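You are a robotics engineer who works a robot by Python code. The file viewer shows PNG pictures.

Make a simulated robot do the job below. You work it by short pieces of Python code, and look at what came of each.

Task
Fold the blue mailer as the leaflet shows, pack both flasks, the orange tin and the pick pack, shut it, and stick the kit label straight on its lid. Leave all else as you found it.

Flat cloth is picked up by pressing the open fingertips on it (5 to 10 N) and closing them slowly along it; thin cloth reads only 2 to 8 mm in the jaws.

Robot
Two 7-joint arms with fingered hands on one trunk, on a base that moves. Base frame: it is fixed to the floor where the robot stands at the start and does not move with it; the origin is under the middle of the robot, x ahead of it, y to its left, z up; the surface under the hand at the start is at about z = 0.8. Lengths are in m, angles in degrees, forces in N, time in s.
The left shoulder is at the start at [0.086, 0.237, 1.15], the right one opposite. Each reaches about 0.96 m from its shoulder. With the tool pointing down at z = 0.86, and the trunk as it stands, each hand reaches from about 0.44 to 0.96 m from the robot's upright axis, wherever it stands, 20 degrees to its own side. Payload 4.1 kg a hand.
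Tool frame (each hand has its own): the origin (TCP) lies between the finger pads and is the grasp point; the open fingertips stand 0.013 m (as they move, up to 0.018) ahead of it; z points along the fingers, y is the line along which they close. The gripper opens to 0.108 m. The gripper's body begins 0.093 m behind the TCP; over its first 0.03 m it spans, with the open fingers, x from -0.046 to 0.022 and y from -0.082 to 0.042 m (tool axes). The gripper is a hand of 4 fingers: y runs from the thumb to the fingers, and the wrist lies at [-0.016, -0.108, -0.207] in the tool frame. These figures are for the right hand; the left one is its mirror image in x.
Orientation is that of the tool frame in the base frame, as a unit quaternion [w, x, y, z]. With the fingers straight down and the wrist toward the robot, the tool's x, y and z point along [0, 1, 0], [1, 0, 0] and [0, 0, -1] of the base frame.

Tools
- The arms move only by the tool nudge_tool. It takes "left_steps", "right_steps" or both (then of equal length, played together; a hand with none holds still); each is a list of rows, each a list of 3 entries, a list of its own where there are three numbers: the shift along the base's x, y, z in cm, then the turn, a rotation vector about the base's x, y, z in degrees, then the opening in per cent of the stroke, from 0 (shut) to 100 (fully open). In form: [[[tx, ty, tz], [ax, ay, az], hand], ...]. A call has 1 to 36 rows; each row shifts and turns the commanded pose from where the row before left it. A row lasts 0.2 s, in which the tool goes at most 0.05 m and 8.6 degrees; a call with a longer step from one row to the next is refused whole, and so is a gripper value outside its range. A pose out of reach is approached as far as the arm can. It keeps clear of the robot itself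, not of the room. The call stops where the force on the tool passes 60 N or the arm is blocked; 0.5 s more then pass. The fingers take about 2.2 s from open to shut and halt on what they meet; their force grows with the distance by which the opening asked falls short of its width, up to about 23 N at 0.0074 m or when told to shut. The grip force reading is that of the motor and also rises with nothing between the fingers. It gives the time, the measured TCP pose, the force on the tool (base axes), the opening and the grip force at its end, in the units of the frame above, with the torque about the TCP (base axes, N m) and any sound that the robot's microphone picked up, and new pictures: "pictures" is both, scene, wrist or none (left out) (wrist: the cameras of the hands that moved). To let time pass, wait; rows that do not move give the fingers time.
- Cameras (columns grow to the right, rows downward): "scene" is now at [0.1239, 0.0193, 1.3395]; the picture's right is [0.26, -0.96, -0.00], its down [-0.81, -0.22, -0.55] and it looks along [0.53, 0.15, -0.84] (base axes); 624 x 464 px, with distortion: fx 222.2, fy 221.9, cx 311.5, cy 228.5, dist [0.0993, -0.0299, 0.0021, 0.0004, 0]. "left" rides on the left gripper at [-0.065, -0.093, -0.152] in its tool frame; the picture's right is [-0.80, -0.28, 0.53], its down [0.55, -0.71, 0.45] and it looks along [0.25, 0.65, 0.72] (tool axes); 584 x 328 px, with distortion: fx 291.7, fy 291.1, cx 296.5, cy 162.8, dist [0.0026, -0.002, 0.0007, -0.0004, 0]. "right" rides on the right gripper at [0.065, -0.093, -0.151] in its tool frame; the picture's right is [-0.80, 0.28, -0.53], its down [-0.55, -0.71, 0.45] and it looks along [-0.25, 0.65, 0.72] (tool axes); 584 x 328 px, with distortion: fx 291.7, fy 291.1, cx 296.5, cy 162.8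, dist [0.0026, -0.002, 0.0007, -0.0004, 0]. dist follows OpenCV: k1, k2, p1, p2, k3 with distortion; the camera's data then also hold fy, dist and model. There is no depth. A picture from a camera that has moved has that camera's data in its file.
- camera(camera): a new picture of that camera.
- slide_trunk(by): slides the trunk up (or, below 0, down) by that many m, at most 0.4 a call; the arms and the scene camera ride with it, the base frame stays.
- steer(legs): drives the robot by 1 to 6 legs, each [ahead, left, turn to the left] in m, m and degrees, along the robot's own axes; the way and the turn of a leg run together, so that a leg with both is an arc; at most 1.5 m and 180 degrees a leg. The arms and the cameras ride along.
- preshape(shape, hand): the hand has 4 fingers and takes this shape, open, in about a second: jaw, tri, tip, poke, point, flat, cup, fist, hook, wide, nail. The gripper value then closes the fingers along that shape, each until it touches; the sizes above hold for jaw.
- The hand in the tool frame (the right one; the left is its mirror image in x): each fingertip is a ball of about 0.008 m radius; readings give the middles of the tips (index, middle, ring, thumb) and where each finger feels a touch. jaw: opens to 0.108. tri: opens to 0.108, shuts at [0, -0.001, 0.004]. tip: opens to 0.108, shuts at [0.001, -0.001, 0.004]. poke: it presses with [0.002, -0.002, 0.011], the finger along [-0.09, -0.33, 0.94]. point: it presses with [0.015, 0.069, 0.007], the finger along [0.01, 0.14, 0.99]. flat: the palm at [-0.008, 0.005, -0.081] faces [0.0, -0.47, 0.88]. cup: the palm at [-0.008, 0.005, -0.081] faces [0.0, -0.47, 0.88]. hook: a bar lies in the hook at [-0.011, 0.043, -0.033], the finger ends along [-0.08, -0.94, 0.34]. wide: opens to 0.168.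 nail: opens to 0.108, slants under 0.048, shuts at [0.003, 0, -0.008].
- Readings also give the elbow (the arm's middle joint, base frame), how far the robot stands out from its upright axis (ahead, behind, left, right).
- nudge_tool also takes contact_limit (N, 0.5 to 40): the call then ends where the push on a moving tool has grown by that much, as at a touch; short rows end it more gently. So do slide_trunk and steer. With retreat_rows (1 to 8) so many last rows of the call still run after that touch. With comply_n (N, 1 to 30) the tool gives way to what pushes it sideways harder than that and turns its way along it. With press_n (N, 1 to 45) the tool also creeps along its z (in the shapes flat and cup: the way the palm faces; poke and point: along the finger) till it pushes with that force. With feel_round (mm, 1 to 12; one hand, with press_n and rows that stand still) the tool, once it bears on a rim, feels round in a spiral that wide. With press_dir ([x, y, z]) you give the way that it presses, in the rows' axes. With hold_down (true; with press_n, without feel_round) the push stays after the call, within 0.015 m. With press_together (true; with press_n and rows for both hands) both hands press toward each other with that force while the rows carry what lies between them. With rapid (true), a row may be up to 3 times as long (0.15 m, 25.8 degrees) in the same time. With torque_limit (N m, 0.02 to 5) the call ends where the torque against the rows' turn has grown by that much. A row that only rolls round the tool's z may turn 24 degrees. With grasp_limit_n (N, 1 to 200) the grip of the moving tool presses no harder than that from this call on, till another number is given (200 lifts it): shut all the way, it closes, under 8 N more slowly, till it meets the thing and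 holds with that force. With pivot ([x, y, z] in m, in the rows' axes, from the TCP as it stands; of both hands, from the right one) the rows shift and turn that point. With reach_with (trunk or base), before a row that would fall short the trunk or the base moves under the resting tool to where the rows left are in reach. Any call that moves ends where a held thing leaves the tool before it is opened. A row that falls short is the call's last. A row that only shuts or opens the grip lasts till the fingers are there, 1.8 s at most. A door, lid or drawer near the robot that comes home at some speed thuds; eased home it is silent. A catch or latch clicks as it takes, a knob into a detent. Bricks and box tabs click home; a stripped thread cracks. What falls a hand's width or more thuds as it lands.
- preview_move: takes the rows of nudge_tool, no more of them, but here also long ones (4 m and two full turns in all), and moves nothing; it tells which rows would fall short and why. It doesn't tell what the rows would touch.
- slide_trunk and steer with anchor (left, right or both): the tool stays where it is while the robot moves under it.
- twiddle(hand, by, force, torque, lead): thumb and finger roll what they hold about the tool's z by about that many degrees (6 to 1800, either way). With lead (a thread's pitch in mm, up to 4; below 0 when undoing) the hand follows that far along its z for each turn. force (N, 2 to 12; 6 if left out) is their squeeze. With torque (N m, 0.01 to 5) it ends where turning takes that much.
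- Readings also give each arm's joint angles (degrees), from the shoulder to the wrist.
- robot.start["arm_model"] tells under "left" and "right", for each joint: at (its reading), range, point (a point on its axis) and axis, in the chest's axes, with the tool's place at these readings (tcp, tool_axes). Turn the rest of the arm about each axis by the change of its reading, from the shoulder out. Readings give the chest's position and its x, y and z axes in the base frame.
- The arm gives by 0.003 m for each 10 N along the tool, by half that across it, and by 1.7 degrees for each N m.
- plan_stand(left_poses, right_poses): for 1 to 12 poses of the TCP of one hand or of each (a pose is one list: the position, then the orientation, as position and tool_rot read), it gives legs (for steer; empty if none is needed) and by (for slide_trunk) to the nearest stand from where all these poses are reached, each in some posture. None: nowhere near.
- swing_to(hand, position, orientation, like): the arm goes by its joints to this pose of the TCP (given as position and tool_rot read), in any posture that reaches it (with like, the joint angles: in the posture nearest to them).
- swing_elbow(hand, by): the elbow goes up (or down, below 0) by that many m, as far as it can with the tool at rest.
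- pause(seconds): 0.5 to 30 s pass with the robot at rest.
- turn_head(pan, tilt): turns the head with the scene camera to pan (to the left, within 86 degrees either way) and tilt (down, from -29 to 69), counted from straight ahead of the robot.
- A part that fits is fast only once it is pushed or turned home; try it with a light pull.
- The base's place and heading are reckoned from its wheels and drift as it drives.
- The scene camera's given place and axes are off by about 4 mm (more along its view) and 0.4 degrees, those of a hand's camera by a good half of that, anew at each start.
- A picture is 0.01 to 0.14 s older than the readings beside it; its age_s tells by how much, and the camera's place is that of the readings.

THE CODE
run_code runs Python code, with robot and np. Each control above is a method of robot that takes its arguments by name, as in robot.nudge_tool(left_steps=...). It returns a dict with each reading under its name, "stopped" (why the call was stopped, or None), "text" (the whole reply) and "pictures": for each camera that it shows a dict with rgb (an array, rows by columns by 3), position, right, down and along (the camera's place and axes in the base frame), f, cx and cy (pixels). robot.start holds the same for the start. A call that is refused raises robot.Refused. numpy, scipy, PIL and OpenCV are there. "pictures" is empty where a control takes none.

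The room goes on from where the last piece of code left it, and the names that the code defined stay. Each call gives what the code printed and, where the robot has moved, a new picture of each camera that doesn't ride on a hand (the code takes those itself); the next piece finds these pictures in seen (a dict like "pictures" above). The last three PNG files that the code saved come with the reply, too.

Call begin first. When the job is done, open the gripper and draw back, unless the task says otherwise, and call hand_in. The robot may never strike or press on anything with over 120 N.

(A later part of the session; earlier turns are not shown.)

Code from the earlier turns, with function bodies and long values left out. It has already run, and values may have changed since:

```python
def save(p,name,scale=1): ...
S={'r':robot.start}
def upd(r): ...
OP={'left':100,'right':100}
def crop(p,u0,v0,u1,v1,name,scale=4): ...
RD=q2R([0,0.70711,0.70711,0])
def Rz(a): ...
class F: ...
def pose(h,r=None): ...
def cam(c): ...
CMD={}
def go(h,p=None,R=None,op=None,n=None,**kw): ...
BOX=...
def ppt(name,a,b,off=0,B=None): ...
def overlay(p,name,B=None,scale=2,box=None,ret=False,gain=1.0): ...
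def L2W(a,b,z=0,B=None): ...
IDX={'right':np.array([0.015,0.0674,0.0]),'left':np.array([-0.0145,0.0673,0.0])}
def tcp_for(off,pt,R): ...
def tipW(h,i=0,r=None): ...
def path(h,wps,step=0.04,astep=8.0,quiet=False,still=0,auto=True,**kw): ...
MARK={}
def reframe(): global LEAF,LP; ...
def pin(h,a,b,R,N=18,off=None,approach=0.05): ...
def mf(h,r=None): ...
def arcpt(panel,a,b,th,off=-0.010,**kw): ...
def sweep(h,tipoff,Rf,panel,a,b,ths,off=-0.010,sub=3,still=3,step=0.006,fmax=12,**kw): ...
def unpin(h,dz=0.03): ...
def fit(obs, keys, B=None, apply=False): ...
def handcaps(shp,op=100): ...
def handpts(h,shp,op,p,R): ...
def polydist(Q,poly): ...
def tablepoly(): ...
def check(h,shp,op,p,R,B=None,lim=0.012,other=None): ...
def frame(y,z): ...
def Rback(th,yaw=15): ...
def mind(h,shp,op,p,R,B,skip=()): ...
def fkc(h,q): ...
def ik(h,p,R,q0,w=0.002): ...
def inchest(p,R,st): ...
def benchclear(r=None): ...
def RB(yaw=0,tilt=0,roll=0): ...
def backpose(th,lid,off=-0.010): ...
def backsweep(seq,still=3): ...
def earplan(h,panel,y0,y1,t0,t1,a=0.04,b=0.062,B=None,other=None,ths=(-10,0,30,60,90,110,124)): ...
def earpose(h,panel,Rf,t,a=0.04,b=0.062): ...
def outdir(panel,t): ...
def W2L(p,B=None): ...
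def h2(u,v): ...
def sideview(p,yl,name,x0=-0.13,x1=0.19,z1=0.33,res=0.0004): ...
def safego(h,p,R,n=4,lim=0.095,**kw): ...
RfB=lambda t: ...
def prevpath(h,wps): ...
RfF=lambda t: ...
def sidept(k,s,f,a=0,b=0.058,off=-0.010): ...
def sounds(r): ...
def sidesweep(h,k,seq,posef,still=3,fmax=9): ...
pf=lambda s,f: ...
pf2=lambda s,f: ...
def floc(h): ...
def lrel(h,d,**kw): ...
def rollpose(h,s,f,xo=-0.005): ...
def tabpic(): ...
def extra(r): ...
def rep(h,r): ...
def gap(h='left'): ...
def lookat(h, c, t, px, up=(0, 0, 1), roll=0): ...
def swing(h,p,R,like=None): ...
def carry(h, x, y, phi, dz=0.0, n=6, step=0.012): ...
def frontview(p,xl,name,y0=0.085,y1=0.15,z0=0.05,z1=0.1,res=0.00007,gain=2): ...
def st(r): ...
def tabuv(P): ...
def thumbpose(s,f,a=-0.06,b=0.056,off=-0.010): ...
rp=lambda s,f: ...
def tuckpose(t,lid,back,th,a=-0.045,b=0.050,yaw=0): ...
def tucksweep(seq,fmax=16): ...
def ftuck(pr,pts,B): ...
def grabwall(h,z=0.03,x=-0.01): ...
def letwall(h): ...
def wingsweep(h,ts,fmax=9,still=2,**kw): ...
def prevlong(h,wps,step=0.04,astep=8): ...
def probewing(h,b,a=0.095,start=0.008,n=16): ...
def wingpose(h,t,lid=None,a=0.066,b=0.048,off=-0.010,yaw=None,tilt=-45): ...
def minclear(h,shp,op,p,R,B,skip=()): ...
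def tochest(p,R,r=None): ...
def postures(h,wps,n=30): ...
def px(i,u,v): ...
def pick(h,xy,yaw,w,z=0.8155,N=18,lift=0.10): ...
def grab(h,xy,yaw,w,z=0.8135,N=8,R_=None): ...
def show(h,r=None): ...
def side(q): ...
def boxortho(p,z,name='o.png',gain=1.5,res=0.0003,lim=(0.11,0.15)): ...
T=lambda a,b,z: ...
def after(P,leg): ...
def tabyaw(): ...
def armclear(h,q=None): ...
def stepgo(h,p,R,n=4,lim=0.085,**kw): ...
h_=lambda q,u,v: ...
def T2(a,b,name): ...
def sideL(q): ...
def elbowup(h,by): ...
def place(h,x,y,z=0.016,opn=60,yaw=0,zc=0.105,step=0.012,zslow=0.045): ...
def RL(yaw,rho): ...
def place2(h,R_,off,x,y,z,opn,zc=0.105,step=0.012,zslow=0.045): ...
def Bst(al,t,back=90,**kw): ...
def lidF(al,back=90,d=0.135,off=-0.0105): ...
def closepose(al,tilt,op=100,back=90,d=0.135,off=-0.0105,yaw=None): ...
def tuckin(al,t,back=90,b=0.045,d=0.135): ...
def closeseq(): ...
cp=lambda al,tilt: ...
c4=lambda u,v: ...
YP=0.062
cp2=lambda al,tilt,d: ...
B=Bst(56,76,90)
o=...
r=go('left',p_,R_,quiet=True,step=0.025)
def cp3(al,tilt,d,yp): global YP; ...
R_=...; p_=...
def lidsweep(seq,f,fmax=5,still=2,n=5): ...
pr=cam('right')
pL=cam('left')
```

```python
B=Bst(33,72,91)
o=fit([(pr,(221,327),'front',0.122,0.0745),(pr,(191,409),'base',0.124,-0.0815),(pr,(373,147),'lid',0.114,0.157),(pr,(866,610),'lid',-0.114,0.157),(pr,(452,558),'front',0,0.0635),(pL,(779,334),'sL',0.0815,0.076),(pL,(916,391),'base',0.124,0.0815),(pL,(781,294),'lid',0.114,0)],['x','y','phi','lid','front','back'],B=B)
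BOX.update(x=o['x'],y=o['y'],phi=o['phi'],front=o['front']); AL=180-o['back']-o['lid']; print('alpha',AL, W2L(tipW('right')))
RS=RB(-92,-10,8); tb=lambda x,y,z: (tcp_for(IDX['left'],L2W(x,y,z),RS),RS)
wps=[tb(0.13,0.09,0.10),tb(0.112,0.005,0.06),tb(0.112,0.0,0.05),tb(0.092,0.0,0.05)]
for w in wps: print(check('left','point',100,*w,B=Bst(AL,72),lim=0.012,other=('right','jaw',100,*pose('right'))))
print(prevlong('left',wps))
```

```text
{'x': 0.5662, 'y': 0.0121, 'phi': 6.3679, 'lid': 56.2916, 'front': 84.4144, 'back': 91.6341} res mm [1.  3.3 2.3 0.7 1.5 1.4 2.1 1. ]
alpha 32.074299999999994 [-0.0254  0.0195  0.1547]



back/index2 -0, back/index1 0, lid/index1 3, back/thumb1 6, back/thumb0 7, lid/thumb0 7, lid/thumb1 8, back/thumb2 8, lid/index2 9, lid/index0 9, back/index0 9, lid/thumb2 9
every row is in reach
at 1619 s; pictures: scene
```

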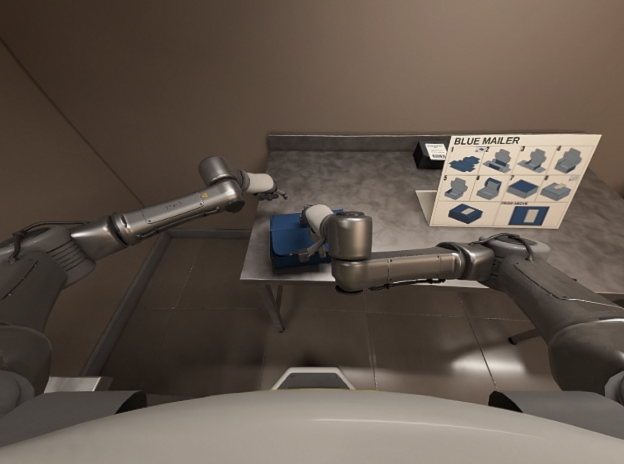

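```python
r=path('left',wps[:3],quiet=True,step=0.02); r=go('left',*tb(0.0925,0.0,0.05),quiet=True,step=0.004,still=2); print(W2L(tipW('left')),np.round(floc('left'),1),r.get('left_touch'),r['left_joint angles'])
YP=0.02
ti=lambda al,t: tuckin(al,t,back=90.5,d=0.133,b=0.044)
for x in [(30,62),(29,72),(29,100),(22,100),(19,99)]:
    p_,R_,op=ti(*x); print(x,round(op),check('right','jaw',op,p_,R_,B=Bst(x[0],max(x[1],72),90.5),lim=0.008),W2L(p_+R_.apply([-0.002,-0.008-0.053*op/100,0.003])))
print(prevlong('right',[ti(*x) for x in [(30,62),(29,100),(19,99)]]))
# close the jaw to the start of the push, keeping the index where it is
p_,R_,op=ti(30,60); tilt0=-10; tilt1=-np.degrees(np.arcsin(R_.apply([0,1,0])[2]))
wp=[closepose(32-2*s,tilt0+(tilt1-tilt0)*s,100+(op-100)*s,back=90.5,d=0.133)+(2,) for s in np.linspace(0,1,9)[1:]]
r=path('right',wp,quiet=True,auto=False,still=2); print(W2L(tipW('right',0)),W2L(tipW('right',3)),np.round(floc('right'),1),r.get('right_touch'))
pr=cam('right'); overlay(pr,'r.png',B=Bst(30,72,90.5),gain=1.3)
```

```text
[ 0.0934 -0.001   0.0506] [-0.2  0.2  0.2] None [54.6, 36.8, -57.6, 72.8, 108.6, -58.0, -55.6]
(30, 62) 57 lid/index2 0, lid/mid2 3 [-0.0984 -0.0113  0.143 ]
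(29, 72) 55 lid/index2 0, tuck/thumb2 1, lid/mid2 3 [-0.0964 -0.0104  0.1326]
(29, 100) 47 lid/index2 0, tuck/thumb2 1, lid/mid2 3, lid/index1 6, lid/ring2 7 [-0.0817 -0.0062  0.1164]
(22, 100) 47 lid/index2 0, tuck/thumb2 1, lid/mid2 2, lid/index1 6, lid/ring2 6 [-0.0852 -0.0048  0.0963]
(19, 99) 47 lid/index2 0, tuck/thumb2 1, lid/mid2 2, front/thumb2 3, lid/ring2 6, lid/index1 6 [-0.0867 -0.0044  0.0879]
every row is in reach
[-0.0197  0.0211  0.153 ] [-0.1024 -0.0158  0.1449] [0.9 0.4 0.7] [[0.0101, 0.0444, 0.0092], None, None, None]
at 1628 s; pictures: scene, r.png
```

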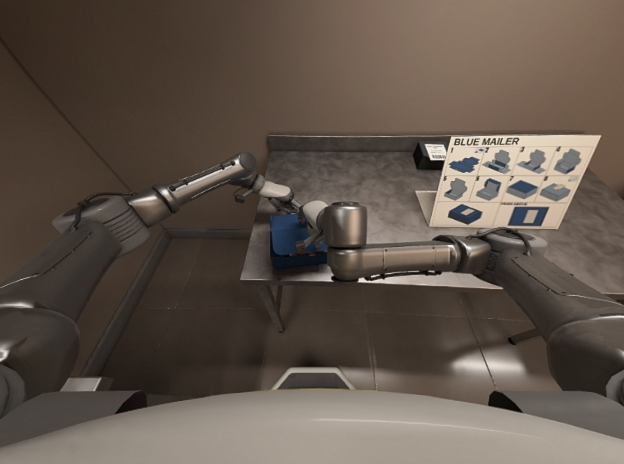

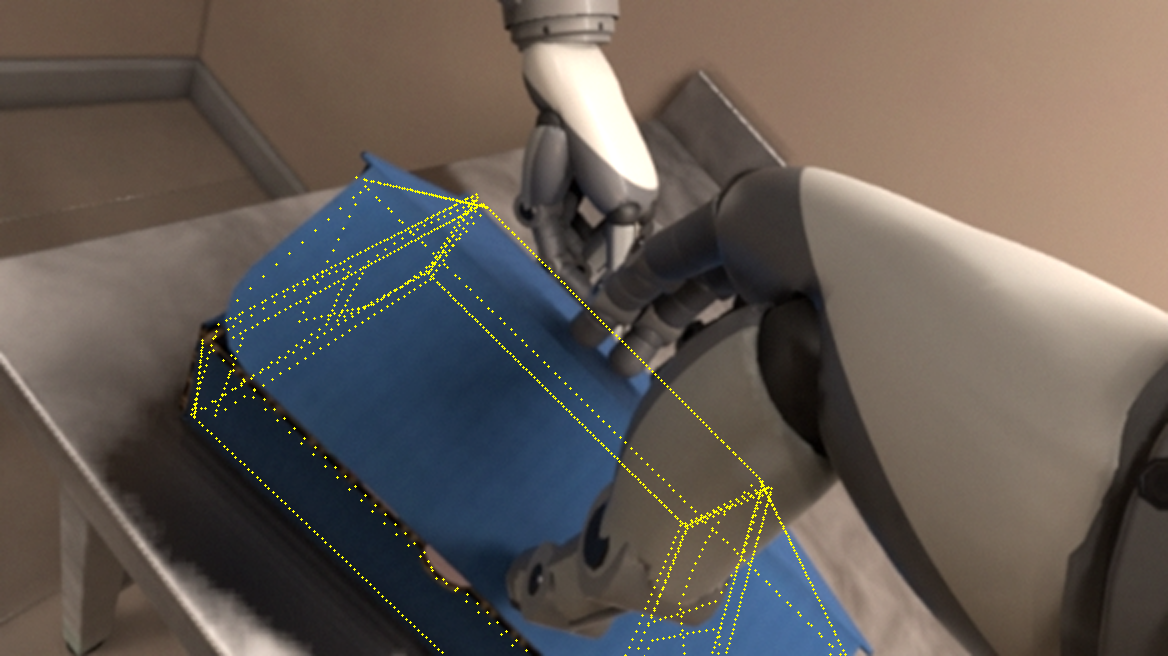

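```python
r=go('right',n=3,quiet=True,auto=False); print(r['right_opening'],OP['right'],W2L(tipW('right',0)),W2L(tipW('right',3)))
ok=lidsweep([(30,60),(29,75),(28,88),(27,100)],ti,fmax=10,n=4)
print(W2L(tipW('right',0)),W2L(tipW('right',3)),W2L(tipW('left')),S['r'].get('left_touch'))
pr=cam('right'); overlay(pr,'r.png',B=Bst(27,100,90.5),gain=1.5); pL=cam('left'); overlay(pL,'l.png',B=Bst(27,100,90.5),gain=1.5)
```

```text
0.0614 56.79556617355136 [-0.0284  0.0187  0.1538] [-0.0997 -0.0138  0.1451]
(29, 75) F [-0.7  0.2  1.3] L [-0.4  0.1  0.1] [[0.01, 0.032, 0.009], None, None, [-0.006, -0.035, 0.01]] [42.2, 33.9, -76.1, 132.0, -3.7, -85.0, 74.7]  
(28, 88) F [-1.2 -0.2  1.6] L [ 0.2 -0.4 -0.1] [[0.009, 0.028, 0.008], None, None, [-0.007, -0.032, 0.01]] [38.4, 34.6, -79.4, 129.8, -17.9, -79.6, 77.6]  
(27, 100) F [-2.6  0.1  1.6] L [ 0.1 -0.2  0.2] [None, None, None, [-0.007, -0.034, 0.011]] [34.3, 34.8, -80.6, 125.8, -31.3, -73.5, 81.3]  
[-0.034   0.0212  0.1478] [-0.0857 -0.0056  0.11  ] [ 0.0914 -0.002   0.0502] [[-0.0219, 0.0678, 0.001], None, None, None]
at 1634 s; pictures: scene, r.png, l.png
```

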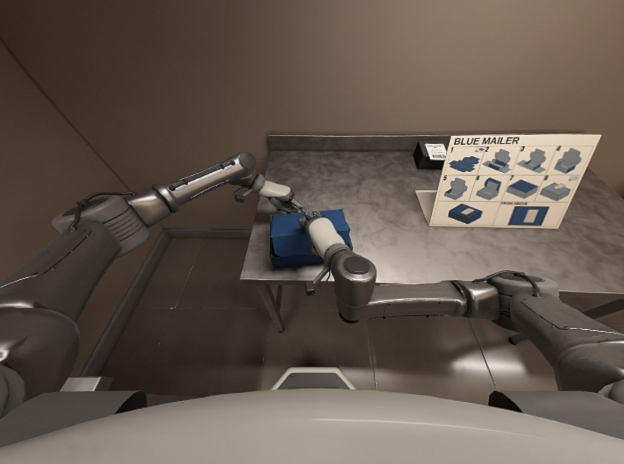

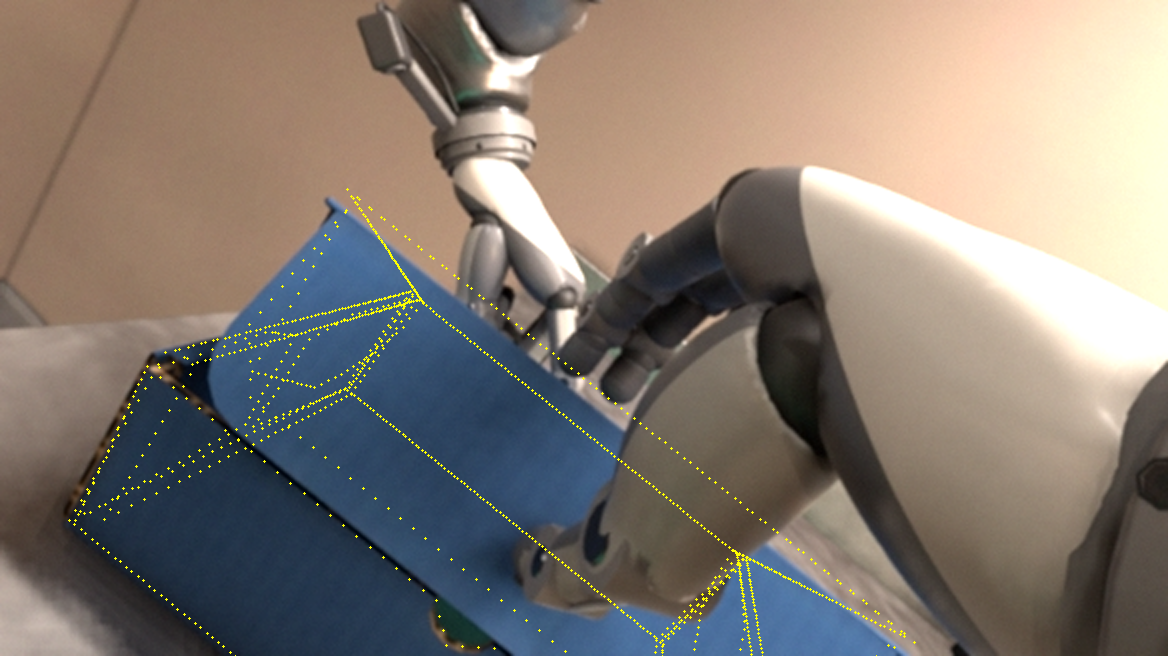

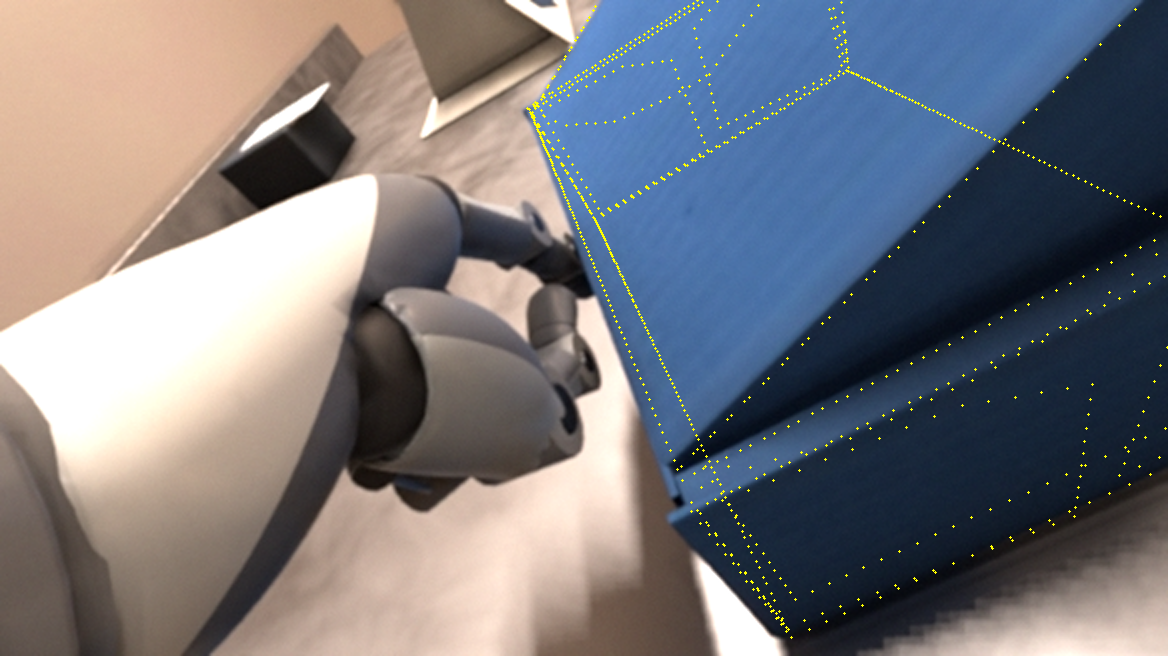

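```python
B=Bst(26,92,90)
o=fit([(pr,(156,367),'front',0.122,0.0745),(pr,(66,512),'base',0.124,-0.0815),(pr,(330,200),'lid',0.114,0.157,-0.001),(pr,(243,432),'tuck',0.09,0.069,-0.001),(pr,(209,372),'tuck',0.11,0.049,-0.001),(pL,(669,518),'sL',0.0815,0.076),(pL,(781,636),'base',0.124,0.0815),(pL,(673,464),'lid',0.114,0),(pL,(526,110),'lid',-0.114,0)],['x','y','lid','front','back','tuck'],B=B)
B.update(o); print('tip',W2L(ppt('tuck',0,0.069,-0.0013,B)),'wall inner top',W2L(ppt('front',0.05,0.0745,0.0013,B)))
ok=lidsweep([(27,100),(27.5,109)],ti,fmax=10,n=3)
print(W2L(tipW('right',0)),W2L(tipW('right',3)),W2L(tipW('left')),S['r'].get('left_touch'))
pr=cam('right'); crop(dict(pr,rgb=np.clip(pr['rgb']*1.6,0,255).astype(np.uint8)),10,80,290,328,'c.png',4)
```

```text
{'x': 0.5687, 'y': 0.0119, 'lid': 65.2417, 'front': 84.3958, 'back': 92.1588, 'tuck': 94.9261} res mm [0.6 3.9 5.3 3.4 8.5 1.8 0.7 0.9 2.8]
tip [-0.086  -0.0005  0.0724] wall inner top [-0.085   0.0495  0.0763]
(27.5, 109) F [-2.2 -0.9  1.3] L [1.6 0.6 0.5] [None, None, None, [-0.008, -0.033, 0.011]] [32.8, 35.2, -81.5, 122.8, -39.5, -70.0, 85.6]  
[-0.0341  0.0215  0.1491] [-0.0793 -0.0043  0.1096] [ 0.0937 -0.0017  0.0499] [[-0.0194, 0.0678, 0.001], None, None, None]
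at 1636 s; pictures: scene, c.png
```

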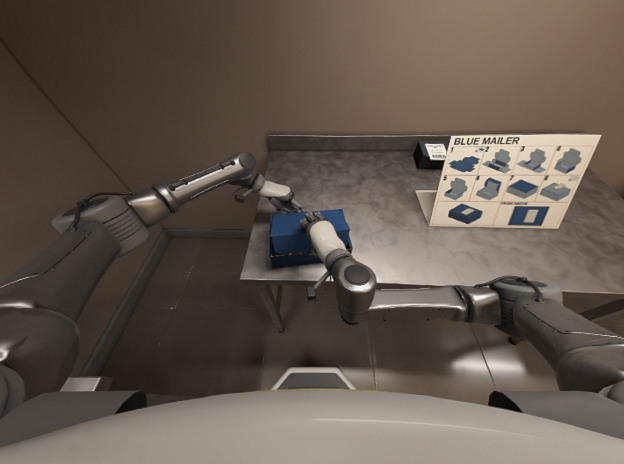

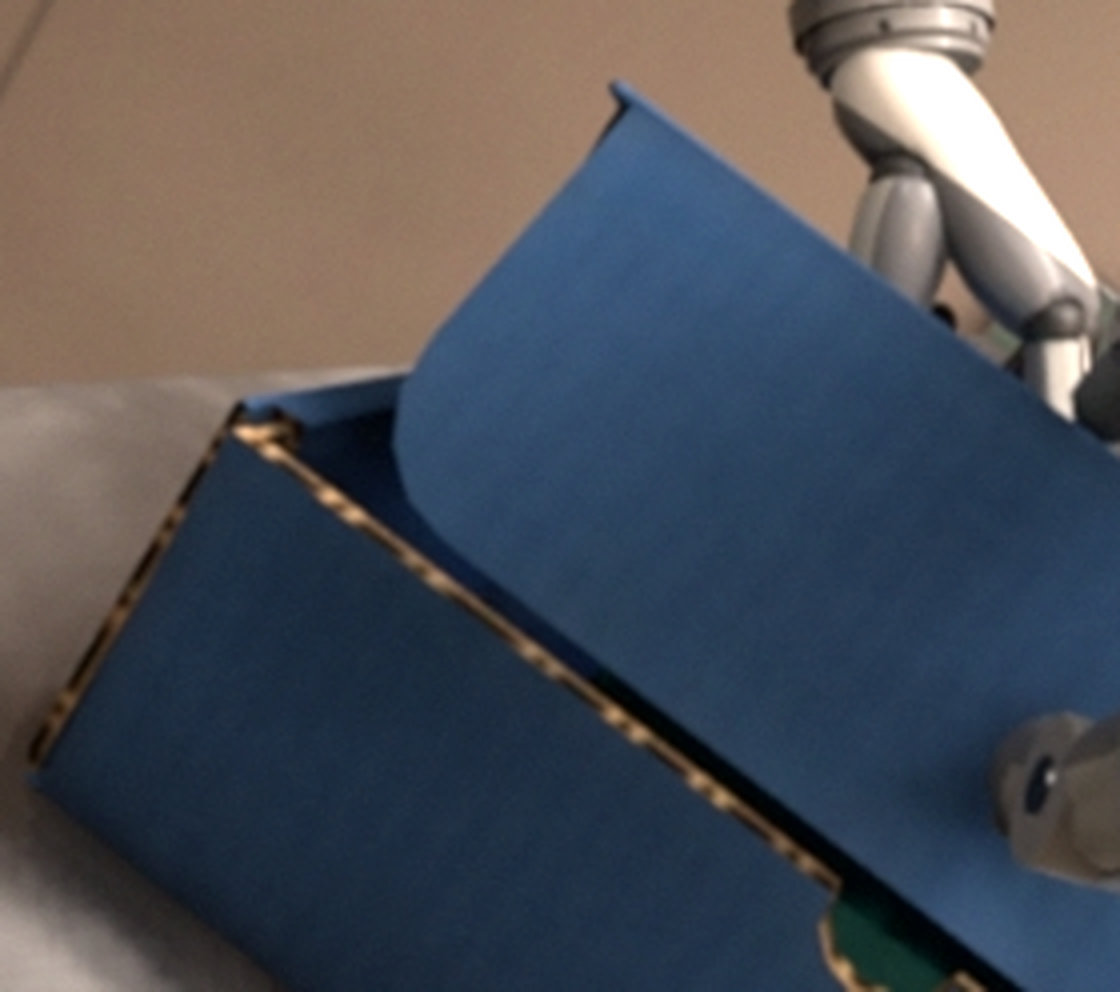

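```python
ok=lidsweep([(27.5,109),(23,108),(19,106)],ti,fmax=8,n=3,still=1)
print(W2L(tipW('right',0)),W2L(tipW('right',3)),W2L(tipW('left')),S['r'].get('left_touch'))
pr=cam('right'); overlay(pr,'r.png',B=Bst(18,100,91),gain=1.5); crop(dict(pr,rgb=np.clip(pr['rgb']*1.6,0,255).astype(np.uint8)),10,80,290,328,'c.png',4)
```

```text
(23, 108) F [-3.1 -0.9  2.4] L [ 3.  -0.9 -0.1] [None, None, None, [-0.007, -0.032, 0.011]] [30.1, 35.1, -81.9, 119.3, -47.5, -67.1, 89.8]  
(19, 106) F [-1.1  0.1  1. ] L [ 2.4 -0.4  0.6] [None, None, None, [-0.006, -0.028, 0.01]] [28.5, 35.0, -82.2, 116.6, -53.0, -65.1, 93.0]  
[-0.0435  0.022   0.1303] [-0.0835 -0.0021  0.0867] [ 0.0928 -0.0009  0.0512] [[-0.0211, 0.0683, 0.0024], None, None, None]
at 1638 s; pictures: scene, r.png, c.png
```

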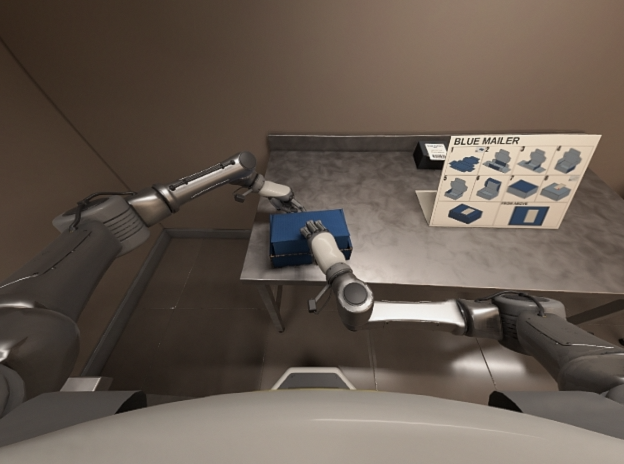

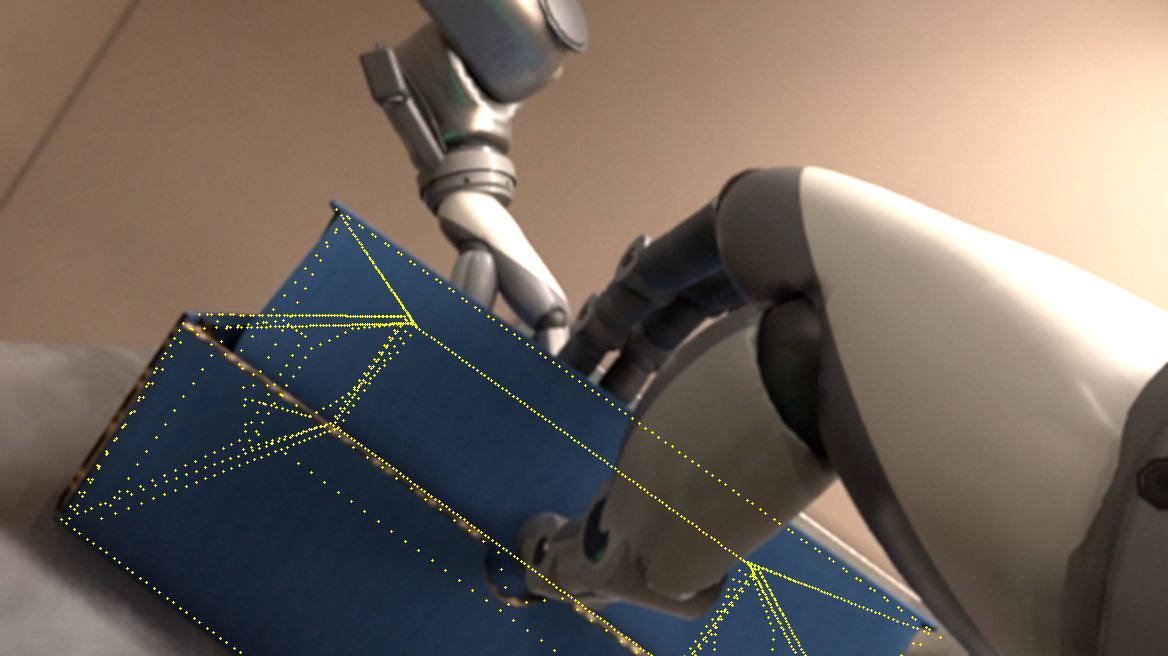

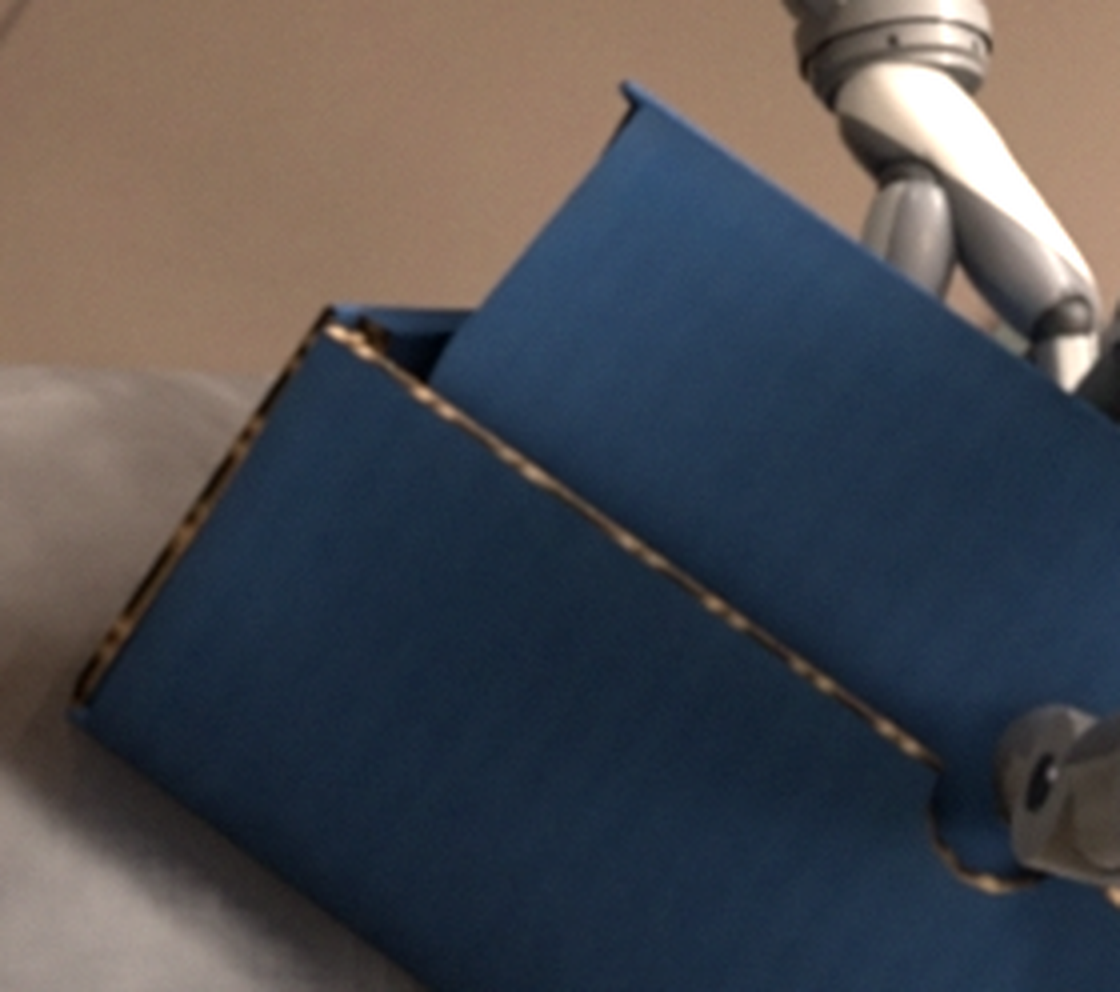

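```python
tilt1=-np.degrees(np.arcsin(CMD['right'][1].apply([0,1,0])[2])); op1=OP['right']; print(tilt1,op1)
cp4=lambda al,tilt: closepose(al,tilt,op1,back=90.5,d=0.130)
for x in [(18,-45),(17,-32),(13,-20),(6,-12),(0,-8)]:
    p_,R_,op=cp4(*x); print(x,check('right','jaw',op,p_,R_,B=Bst(x[0],90+x[0]*0.5,90.5),lim=0.008))
ok=lidsweep([(18.5,tilt1),(17.5,-44),(16,-32),(12,-20),(7,-13),(3,-9)],cp4,fmax=9,n=4,still=1)
print(W2L(tipW('right',0)),W2L(tipW('right',3)),W2L(tipW('left')),S['r'].get('left_touch'))
pr=cam('right'); overlay(pr,'r.png',B=Bst(3,90,91),gain=1.5); pL=cam('left'); overlay(pL,'l.png',B=Bst(3,90,91),gain=1.5)
```

```text
-45.855198704031956 44.695445786232376
(18, -45) tuck/thumb2 -5, lid/index2 0, lid/mid2 2, front/thumb2 4, lid/ring2 5, lid/index1 6
(17, -32) lid/index2 0, lid/mid2 2, tuck/thumb2 5, lid/ring2 6, front/thumb2 7
(13, -20) lid/index2 0, lid/mid2 1, lid/ring2 6
(6, -12) lid/index2 0, lid/mid2 1, lid/ring2 5
(0, -8) lid/mid2 0, lid/index2 0, lid/ring2 4, front/thumb2 8
(17.5, -44) F [-1.2  0.2  0.1] L [ 1.9  0.3 -0.2] [None, None, None, [-0.005, -0.03, 0.009]] [28.8, 34.9, -81.9, 117.3, -50.1, -65.3, 91.7]  
(16, -32) F [1.5 0.3 1.8] L [ 0.5  0.4 -0.1] [[0.01, 0.028, 0.008], None, None, None] [32.7, 34.7, -81.4, 124.4, -31.5, -72.3, 81.7]  
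(12, -20) F [ 0.1 -0.8  1.8] L [-0.4 -0.  -0.3] [[0.012, 0.03, 0.012], None, None, None] [37.3, 33.9, -79.6, 128.5, -14.0, -79.7, 76.7]  
(7, -13) F [-0.1  0.4  0.7] L [ 0.6 -0.1 -0.2] [None, [-0.005, 0.031, 0.013], None, None] [39.4, 33.1, -78.0, 129.1, -4.2, -83.0, 74.8]  
(3, -9) F [ 0.1 -0.3  1.2] L [-0.4 -0.3  0.3] [[0.013, 0.033, 0.013], [-0.005, 0.03, 0.013], None, None] [41.0, 32.7, -77.7, 128.7, 1.4, -84.5, 74.6]  
[-0.0467  0.0205  0.095 ] [-0.1044 -0.0097  0.0869] [ 0.0914 -0.0012  0.0499] None
at 1645 s; pictures: scene, r.png, l.png
```

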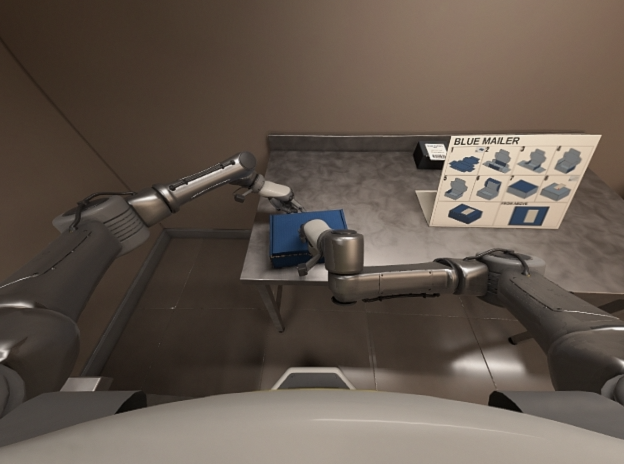

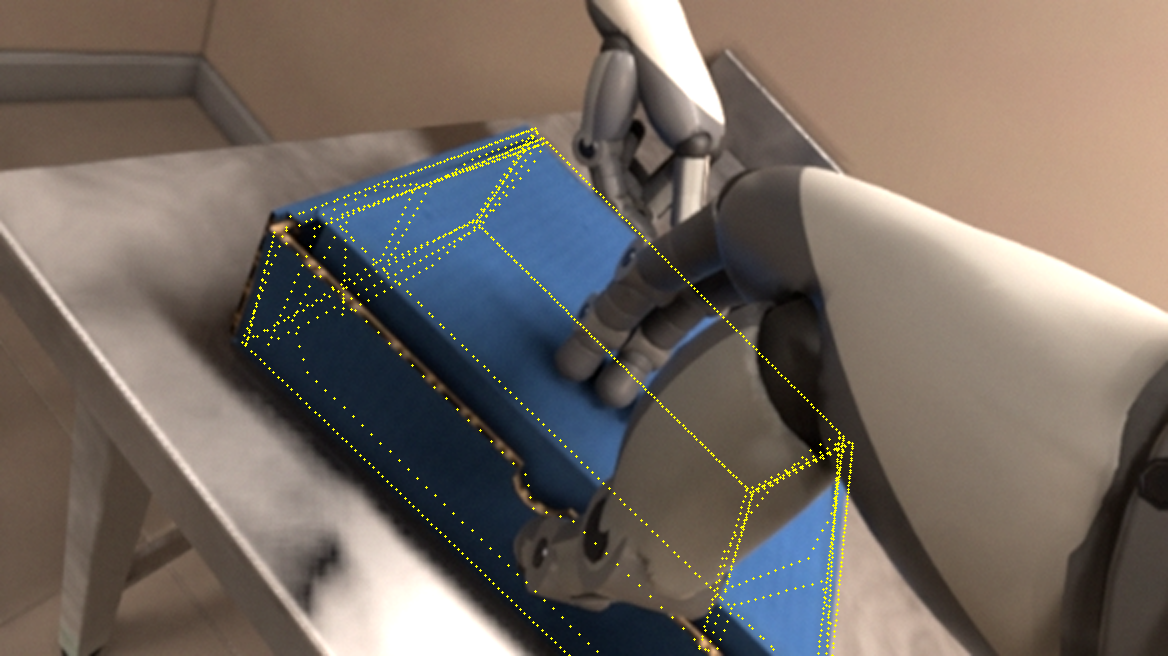

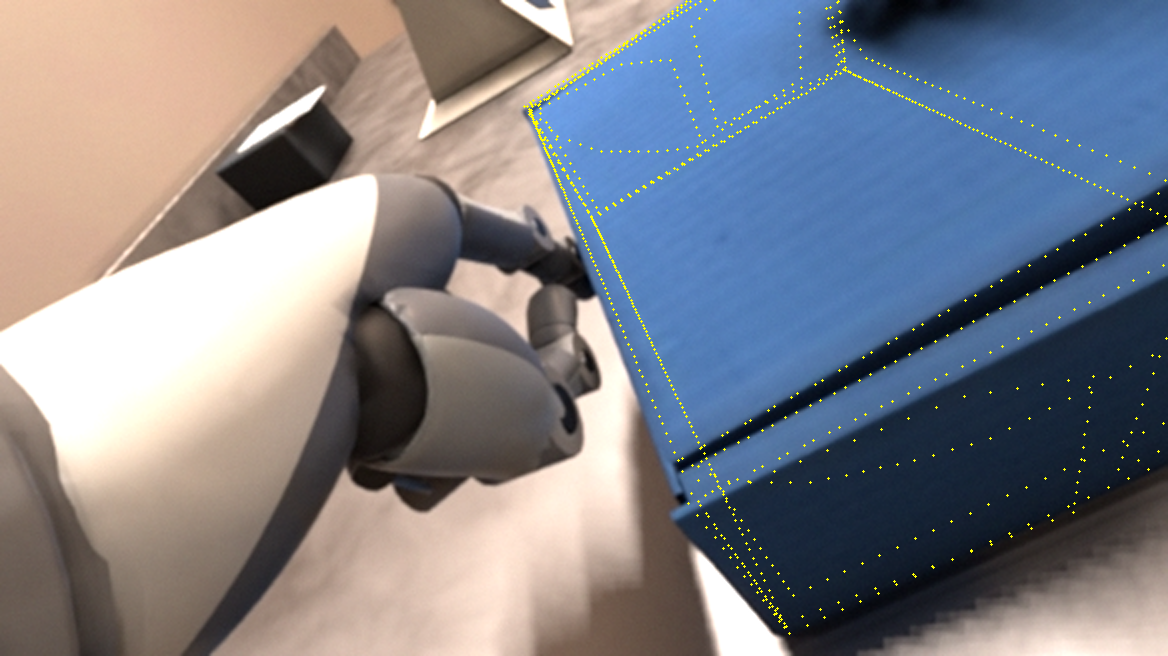

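```python
for i in range(6):
    r=lrel('right',[0,0,-0.002],still=2); print(W2L(tipW('right',0)),np.round(floc('right'),1),np.round(floc('left'),1),r.get('heard') or '')
    if floc('right')[2]>4.5: break
pr=cam('right'); crop(dict(pr,rgb=np.clip(pr['rgb']*1.5,0,255).astype(np.uint8)),100,50,330,300,'c.png',4); pL=cam('left'); save(dict(pL,rgb=np.clip(pL['rgb']*1.3,0,255).astype(np.uint8)),'l.png',2)
```

```text
[-0.0495  0.0205  0.0937] [0.1 0.3 1.2] [ 0.1 -0.1  0.3] 
[-0.0472  0.0198  0.0915] [-0.2 -0.2  1.3] [ 0.3 -0.1 -0.2] 
[-0.0474  0.0193  0.0891] [ 0.  -0.1  1.5] [ 0.1 -0.2  0.1] 
[-0.0485  0.022   0.0862] [ 0.6 -0.   1.4] [ 0.2  0.3 -0.3] 
[-0.049   0.0224  0.0843] [0.2 0.4 1.2] [ 0.5 -0.   0.3] 
[-0.049   0.0216  0.0833] [ 0.3 -0.   0.9] [ 0.6 -0.3 -0.1]
at 1650 s; pictures: scene, c.png, l.png
```

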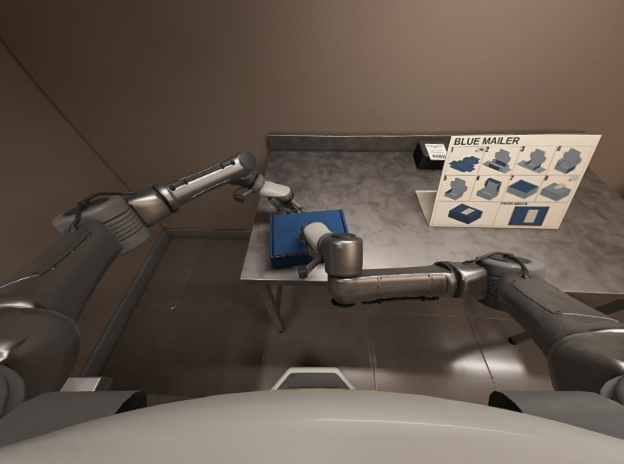

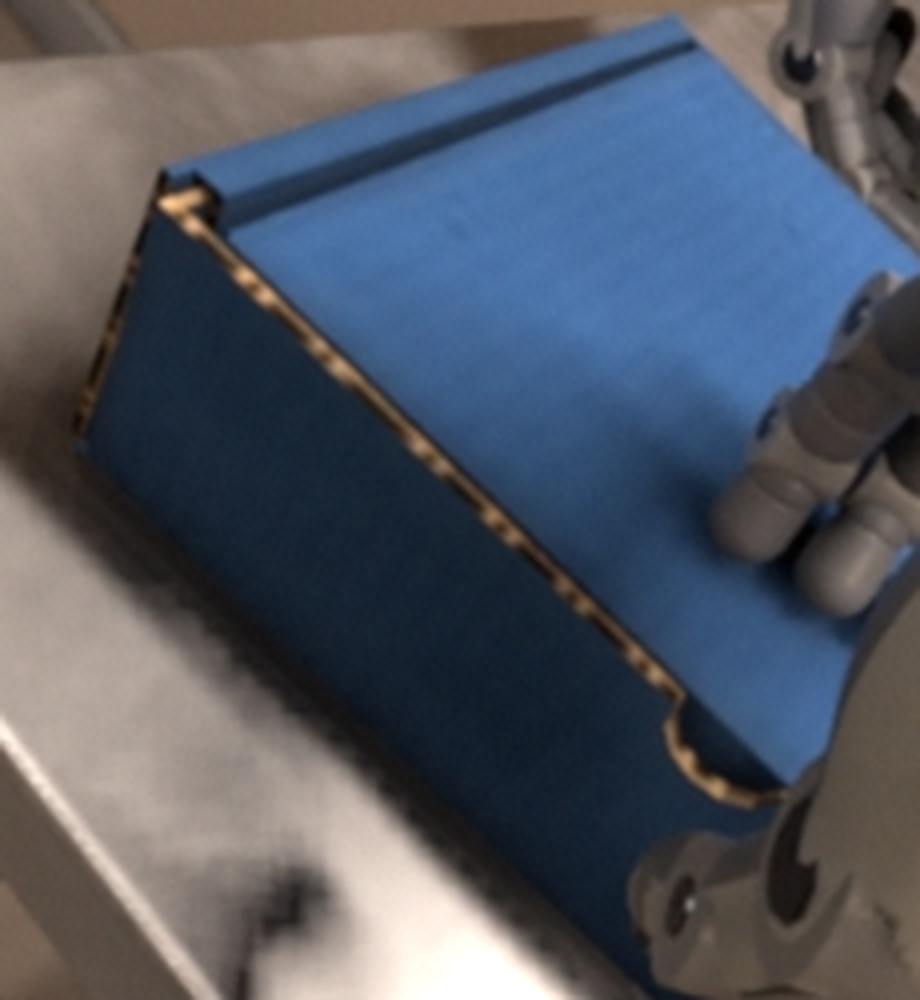

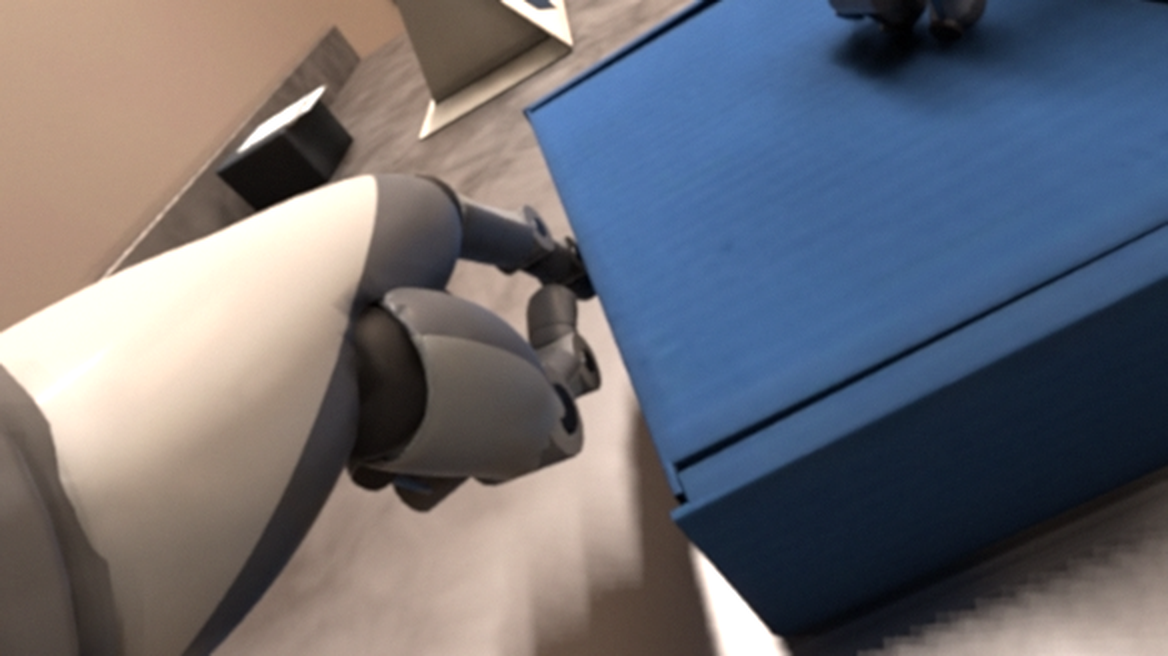

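```python
for i in range(3):
    r=upd(robot.pause(seconds=25)); print(np.round(floc('right'),2))
for i in range(6):
    r=lrel('right',[0,0,0.003],still=1); print(W2L(tipW('right',0)),np.round(floc('right'),1),bool(r.get('right_touch')))
r=lrel('right',[0,0,0.025],step=0.01)
upd(robot.pause(seconds=5))
pr=cam('right'); crop(dict(pr,rgb=np.clip(pr['rgb']*1.5,0,255).astype(np.uint8)),100,70,330,320,'c.png',4); pL=cam('left'); save(dict(pL,rgb=np.clip(pL['rgb']*1.3,0,255).astype(np.uint8)),'l.png',2)
```

```text
[-0.25 -0.15  1.54]
[-0.06 -0.03  1.5 ]
[-0.12 -0.06  1.53]
[-0.0489  0.0209  0.0857] [ 0.1  0.  -0.3] False
[-0.0488  0.0211  0.089 ] [-0.1 -0.6  0.1] False
[-0.0484  0.0214  0.0918] [ 1.5 -0.   0.7] False
[-0.0488  0.0215  0.0939] [-0.4  0.3  0.1] False
[-0.0482  0.0216  0.0991] [0.1 0.3 0.1] False
[-0.048   0.0215  0.101 ] [0.7 0.4 0.7] False
at 1734 s; pictures: scene, c.png, l.png
```

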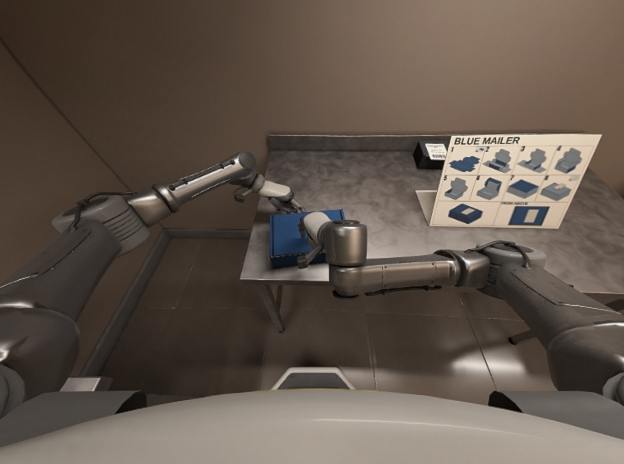

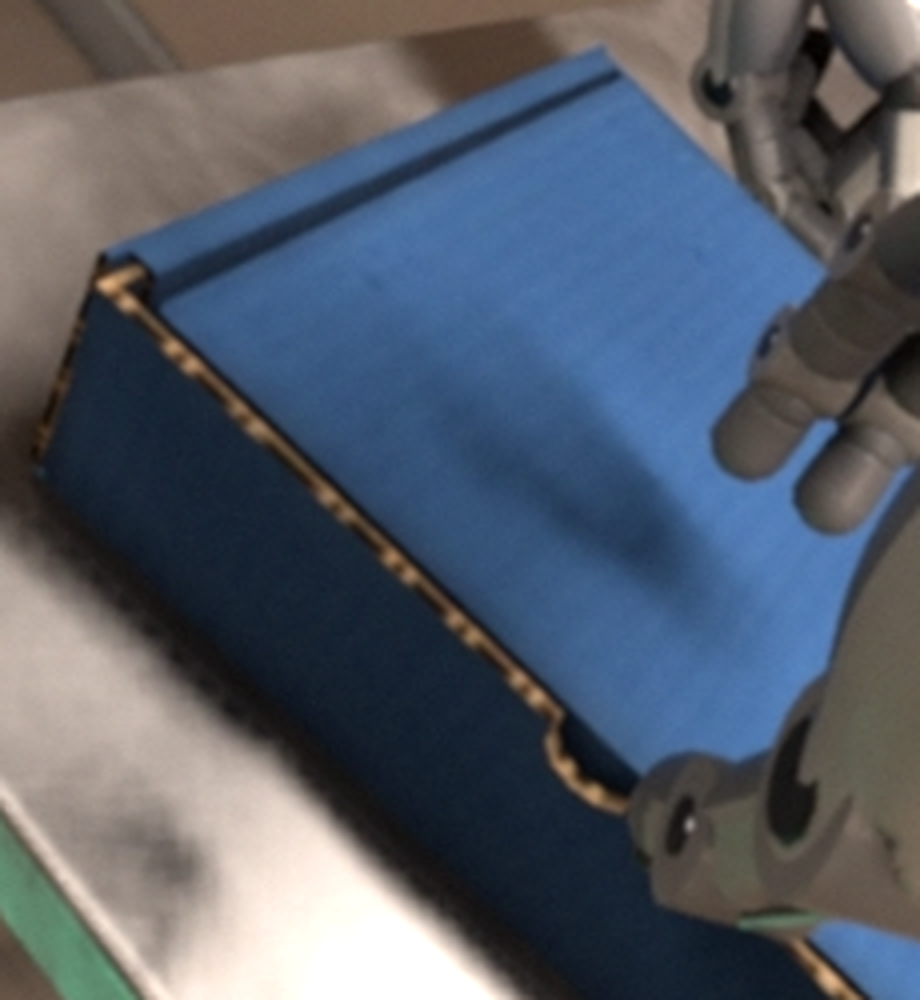

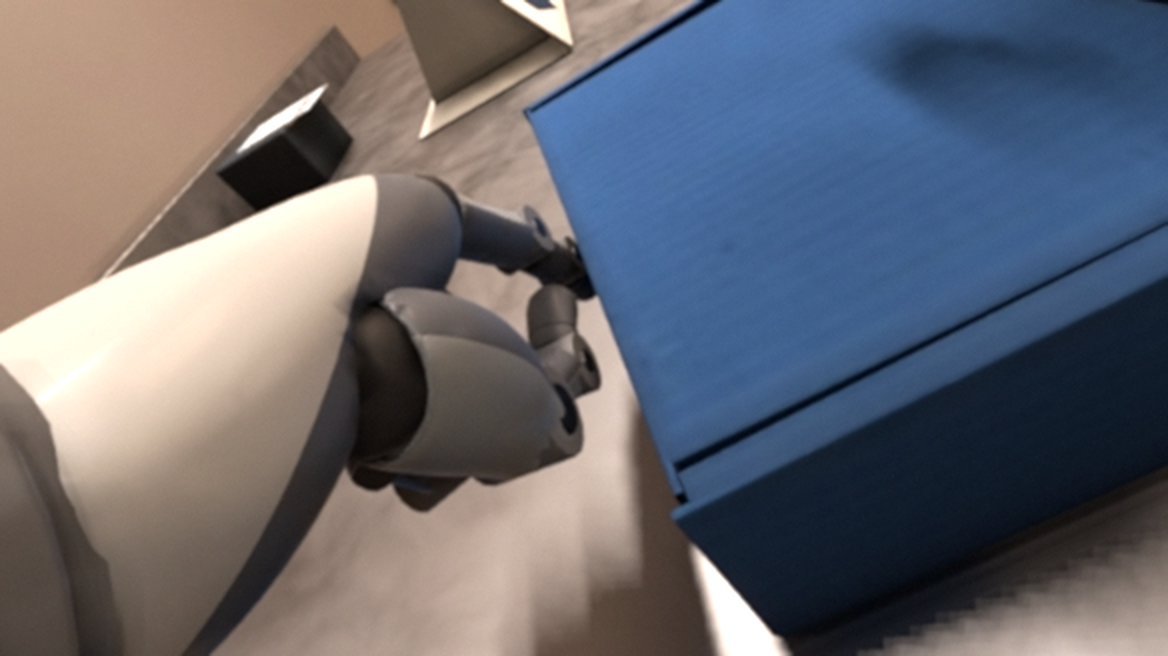

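```python
print(BOX)
print({k:np.round(v,3) for k,v in MARK.items()})
show('left'); show('right')
p=cam('scene'); save(p,'s.png') if False else None
```

```text
{'x': 0.5662, 'y': 0.0121, 'phi': 6.3679, 'z': 0.802, 'front': 84.4144, 'back': 86, 'lid': 9, 'tuck': 72, 'wL': 96, 'wR': 96, 'efL': 88, 'efR': 88, 'ebL': 87, 'ebR': 89, 'sL': 90, 'sR': 90, 'pL': 90, 'pR': 90, 'iL': 90, 'iR': 90}
{'corner': array([0.429, 0.223, 0.8  ]), 'backleft': array([1.122, 0.213, 0.8  ]), 'frontright': array([ 0.413, -0.499,  0.8  ]), 'bench': array([0.181, 0.518, 0.8  ]), 'rum': array([ 0.474, -0.288,  0.82 ]), 'tin': array([ 0.495, -0.428,  0.82 ]), 'picks': array([ 0.551, -0.578,  0.82 ]), 'punch': array([ 0.729, -0.304,  0.815]), 'labFR': array([ 0.932, -0.584,  0.871]), 'labFL': array([ 0.939, -0.51 ,  0.871]), 'labBR': array([ 1.047, -0.592,  0.873]), 'labBL': array([ 1.054, -0.516,  0.873]), 'disp': array([ 0.974, -0.489,  0.802]), 'punchdir': array([ 0.749, -0.258,  0.815])}
t1734.2 z0.8358 op 0.0000 gf 0.0 F [ 0.3 -0.   0.1] touch None tips [(67.7, 0.1), (-8.4, -61.0), (-9.6, -67.9), (33.3, -28.4)]  
t1734.2 z0.9238 op 0.0482 gf 0.0 F [ 0.  -0.1  0. ] touch None tips [(32.0, 4.2), (32.0, 5.5), (31.7, 0.6), (-32.1, 2.5)]
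at 1734 s; pictures: none, as the robot has not moved
```

```python
BOX.update(back=91,lid=90,tuck=88)
p=cam('scene'); save(p,'s.png',2)
pr=cam('right'); save(pr,'r.png',2)
pl=cam('left'); save(pl,'l.png',2)
for h in ['left','right']:
    P,R=pose(h); print(h,np.round(P,3),np.round(R,2))
print(S['r'].keys())
print(S['r']['text'][:2500])
```

```text
Traceback (most recent call last):
  File "code208", line 6, in <module>
    P,R=pose(h); print(h,np.round(P,3),np.round(R,2))
                                       ~~~~~~~~^^^^^
TypeError: Argument 'other' has incorrect type (expected scipy.spatial.transform._rotation.Rotation, got float)
at 1734 s; pictures: s.png, r.png, l.png
```

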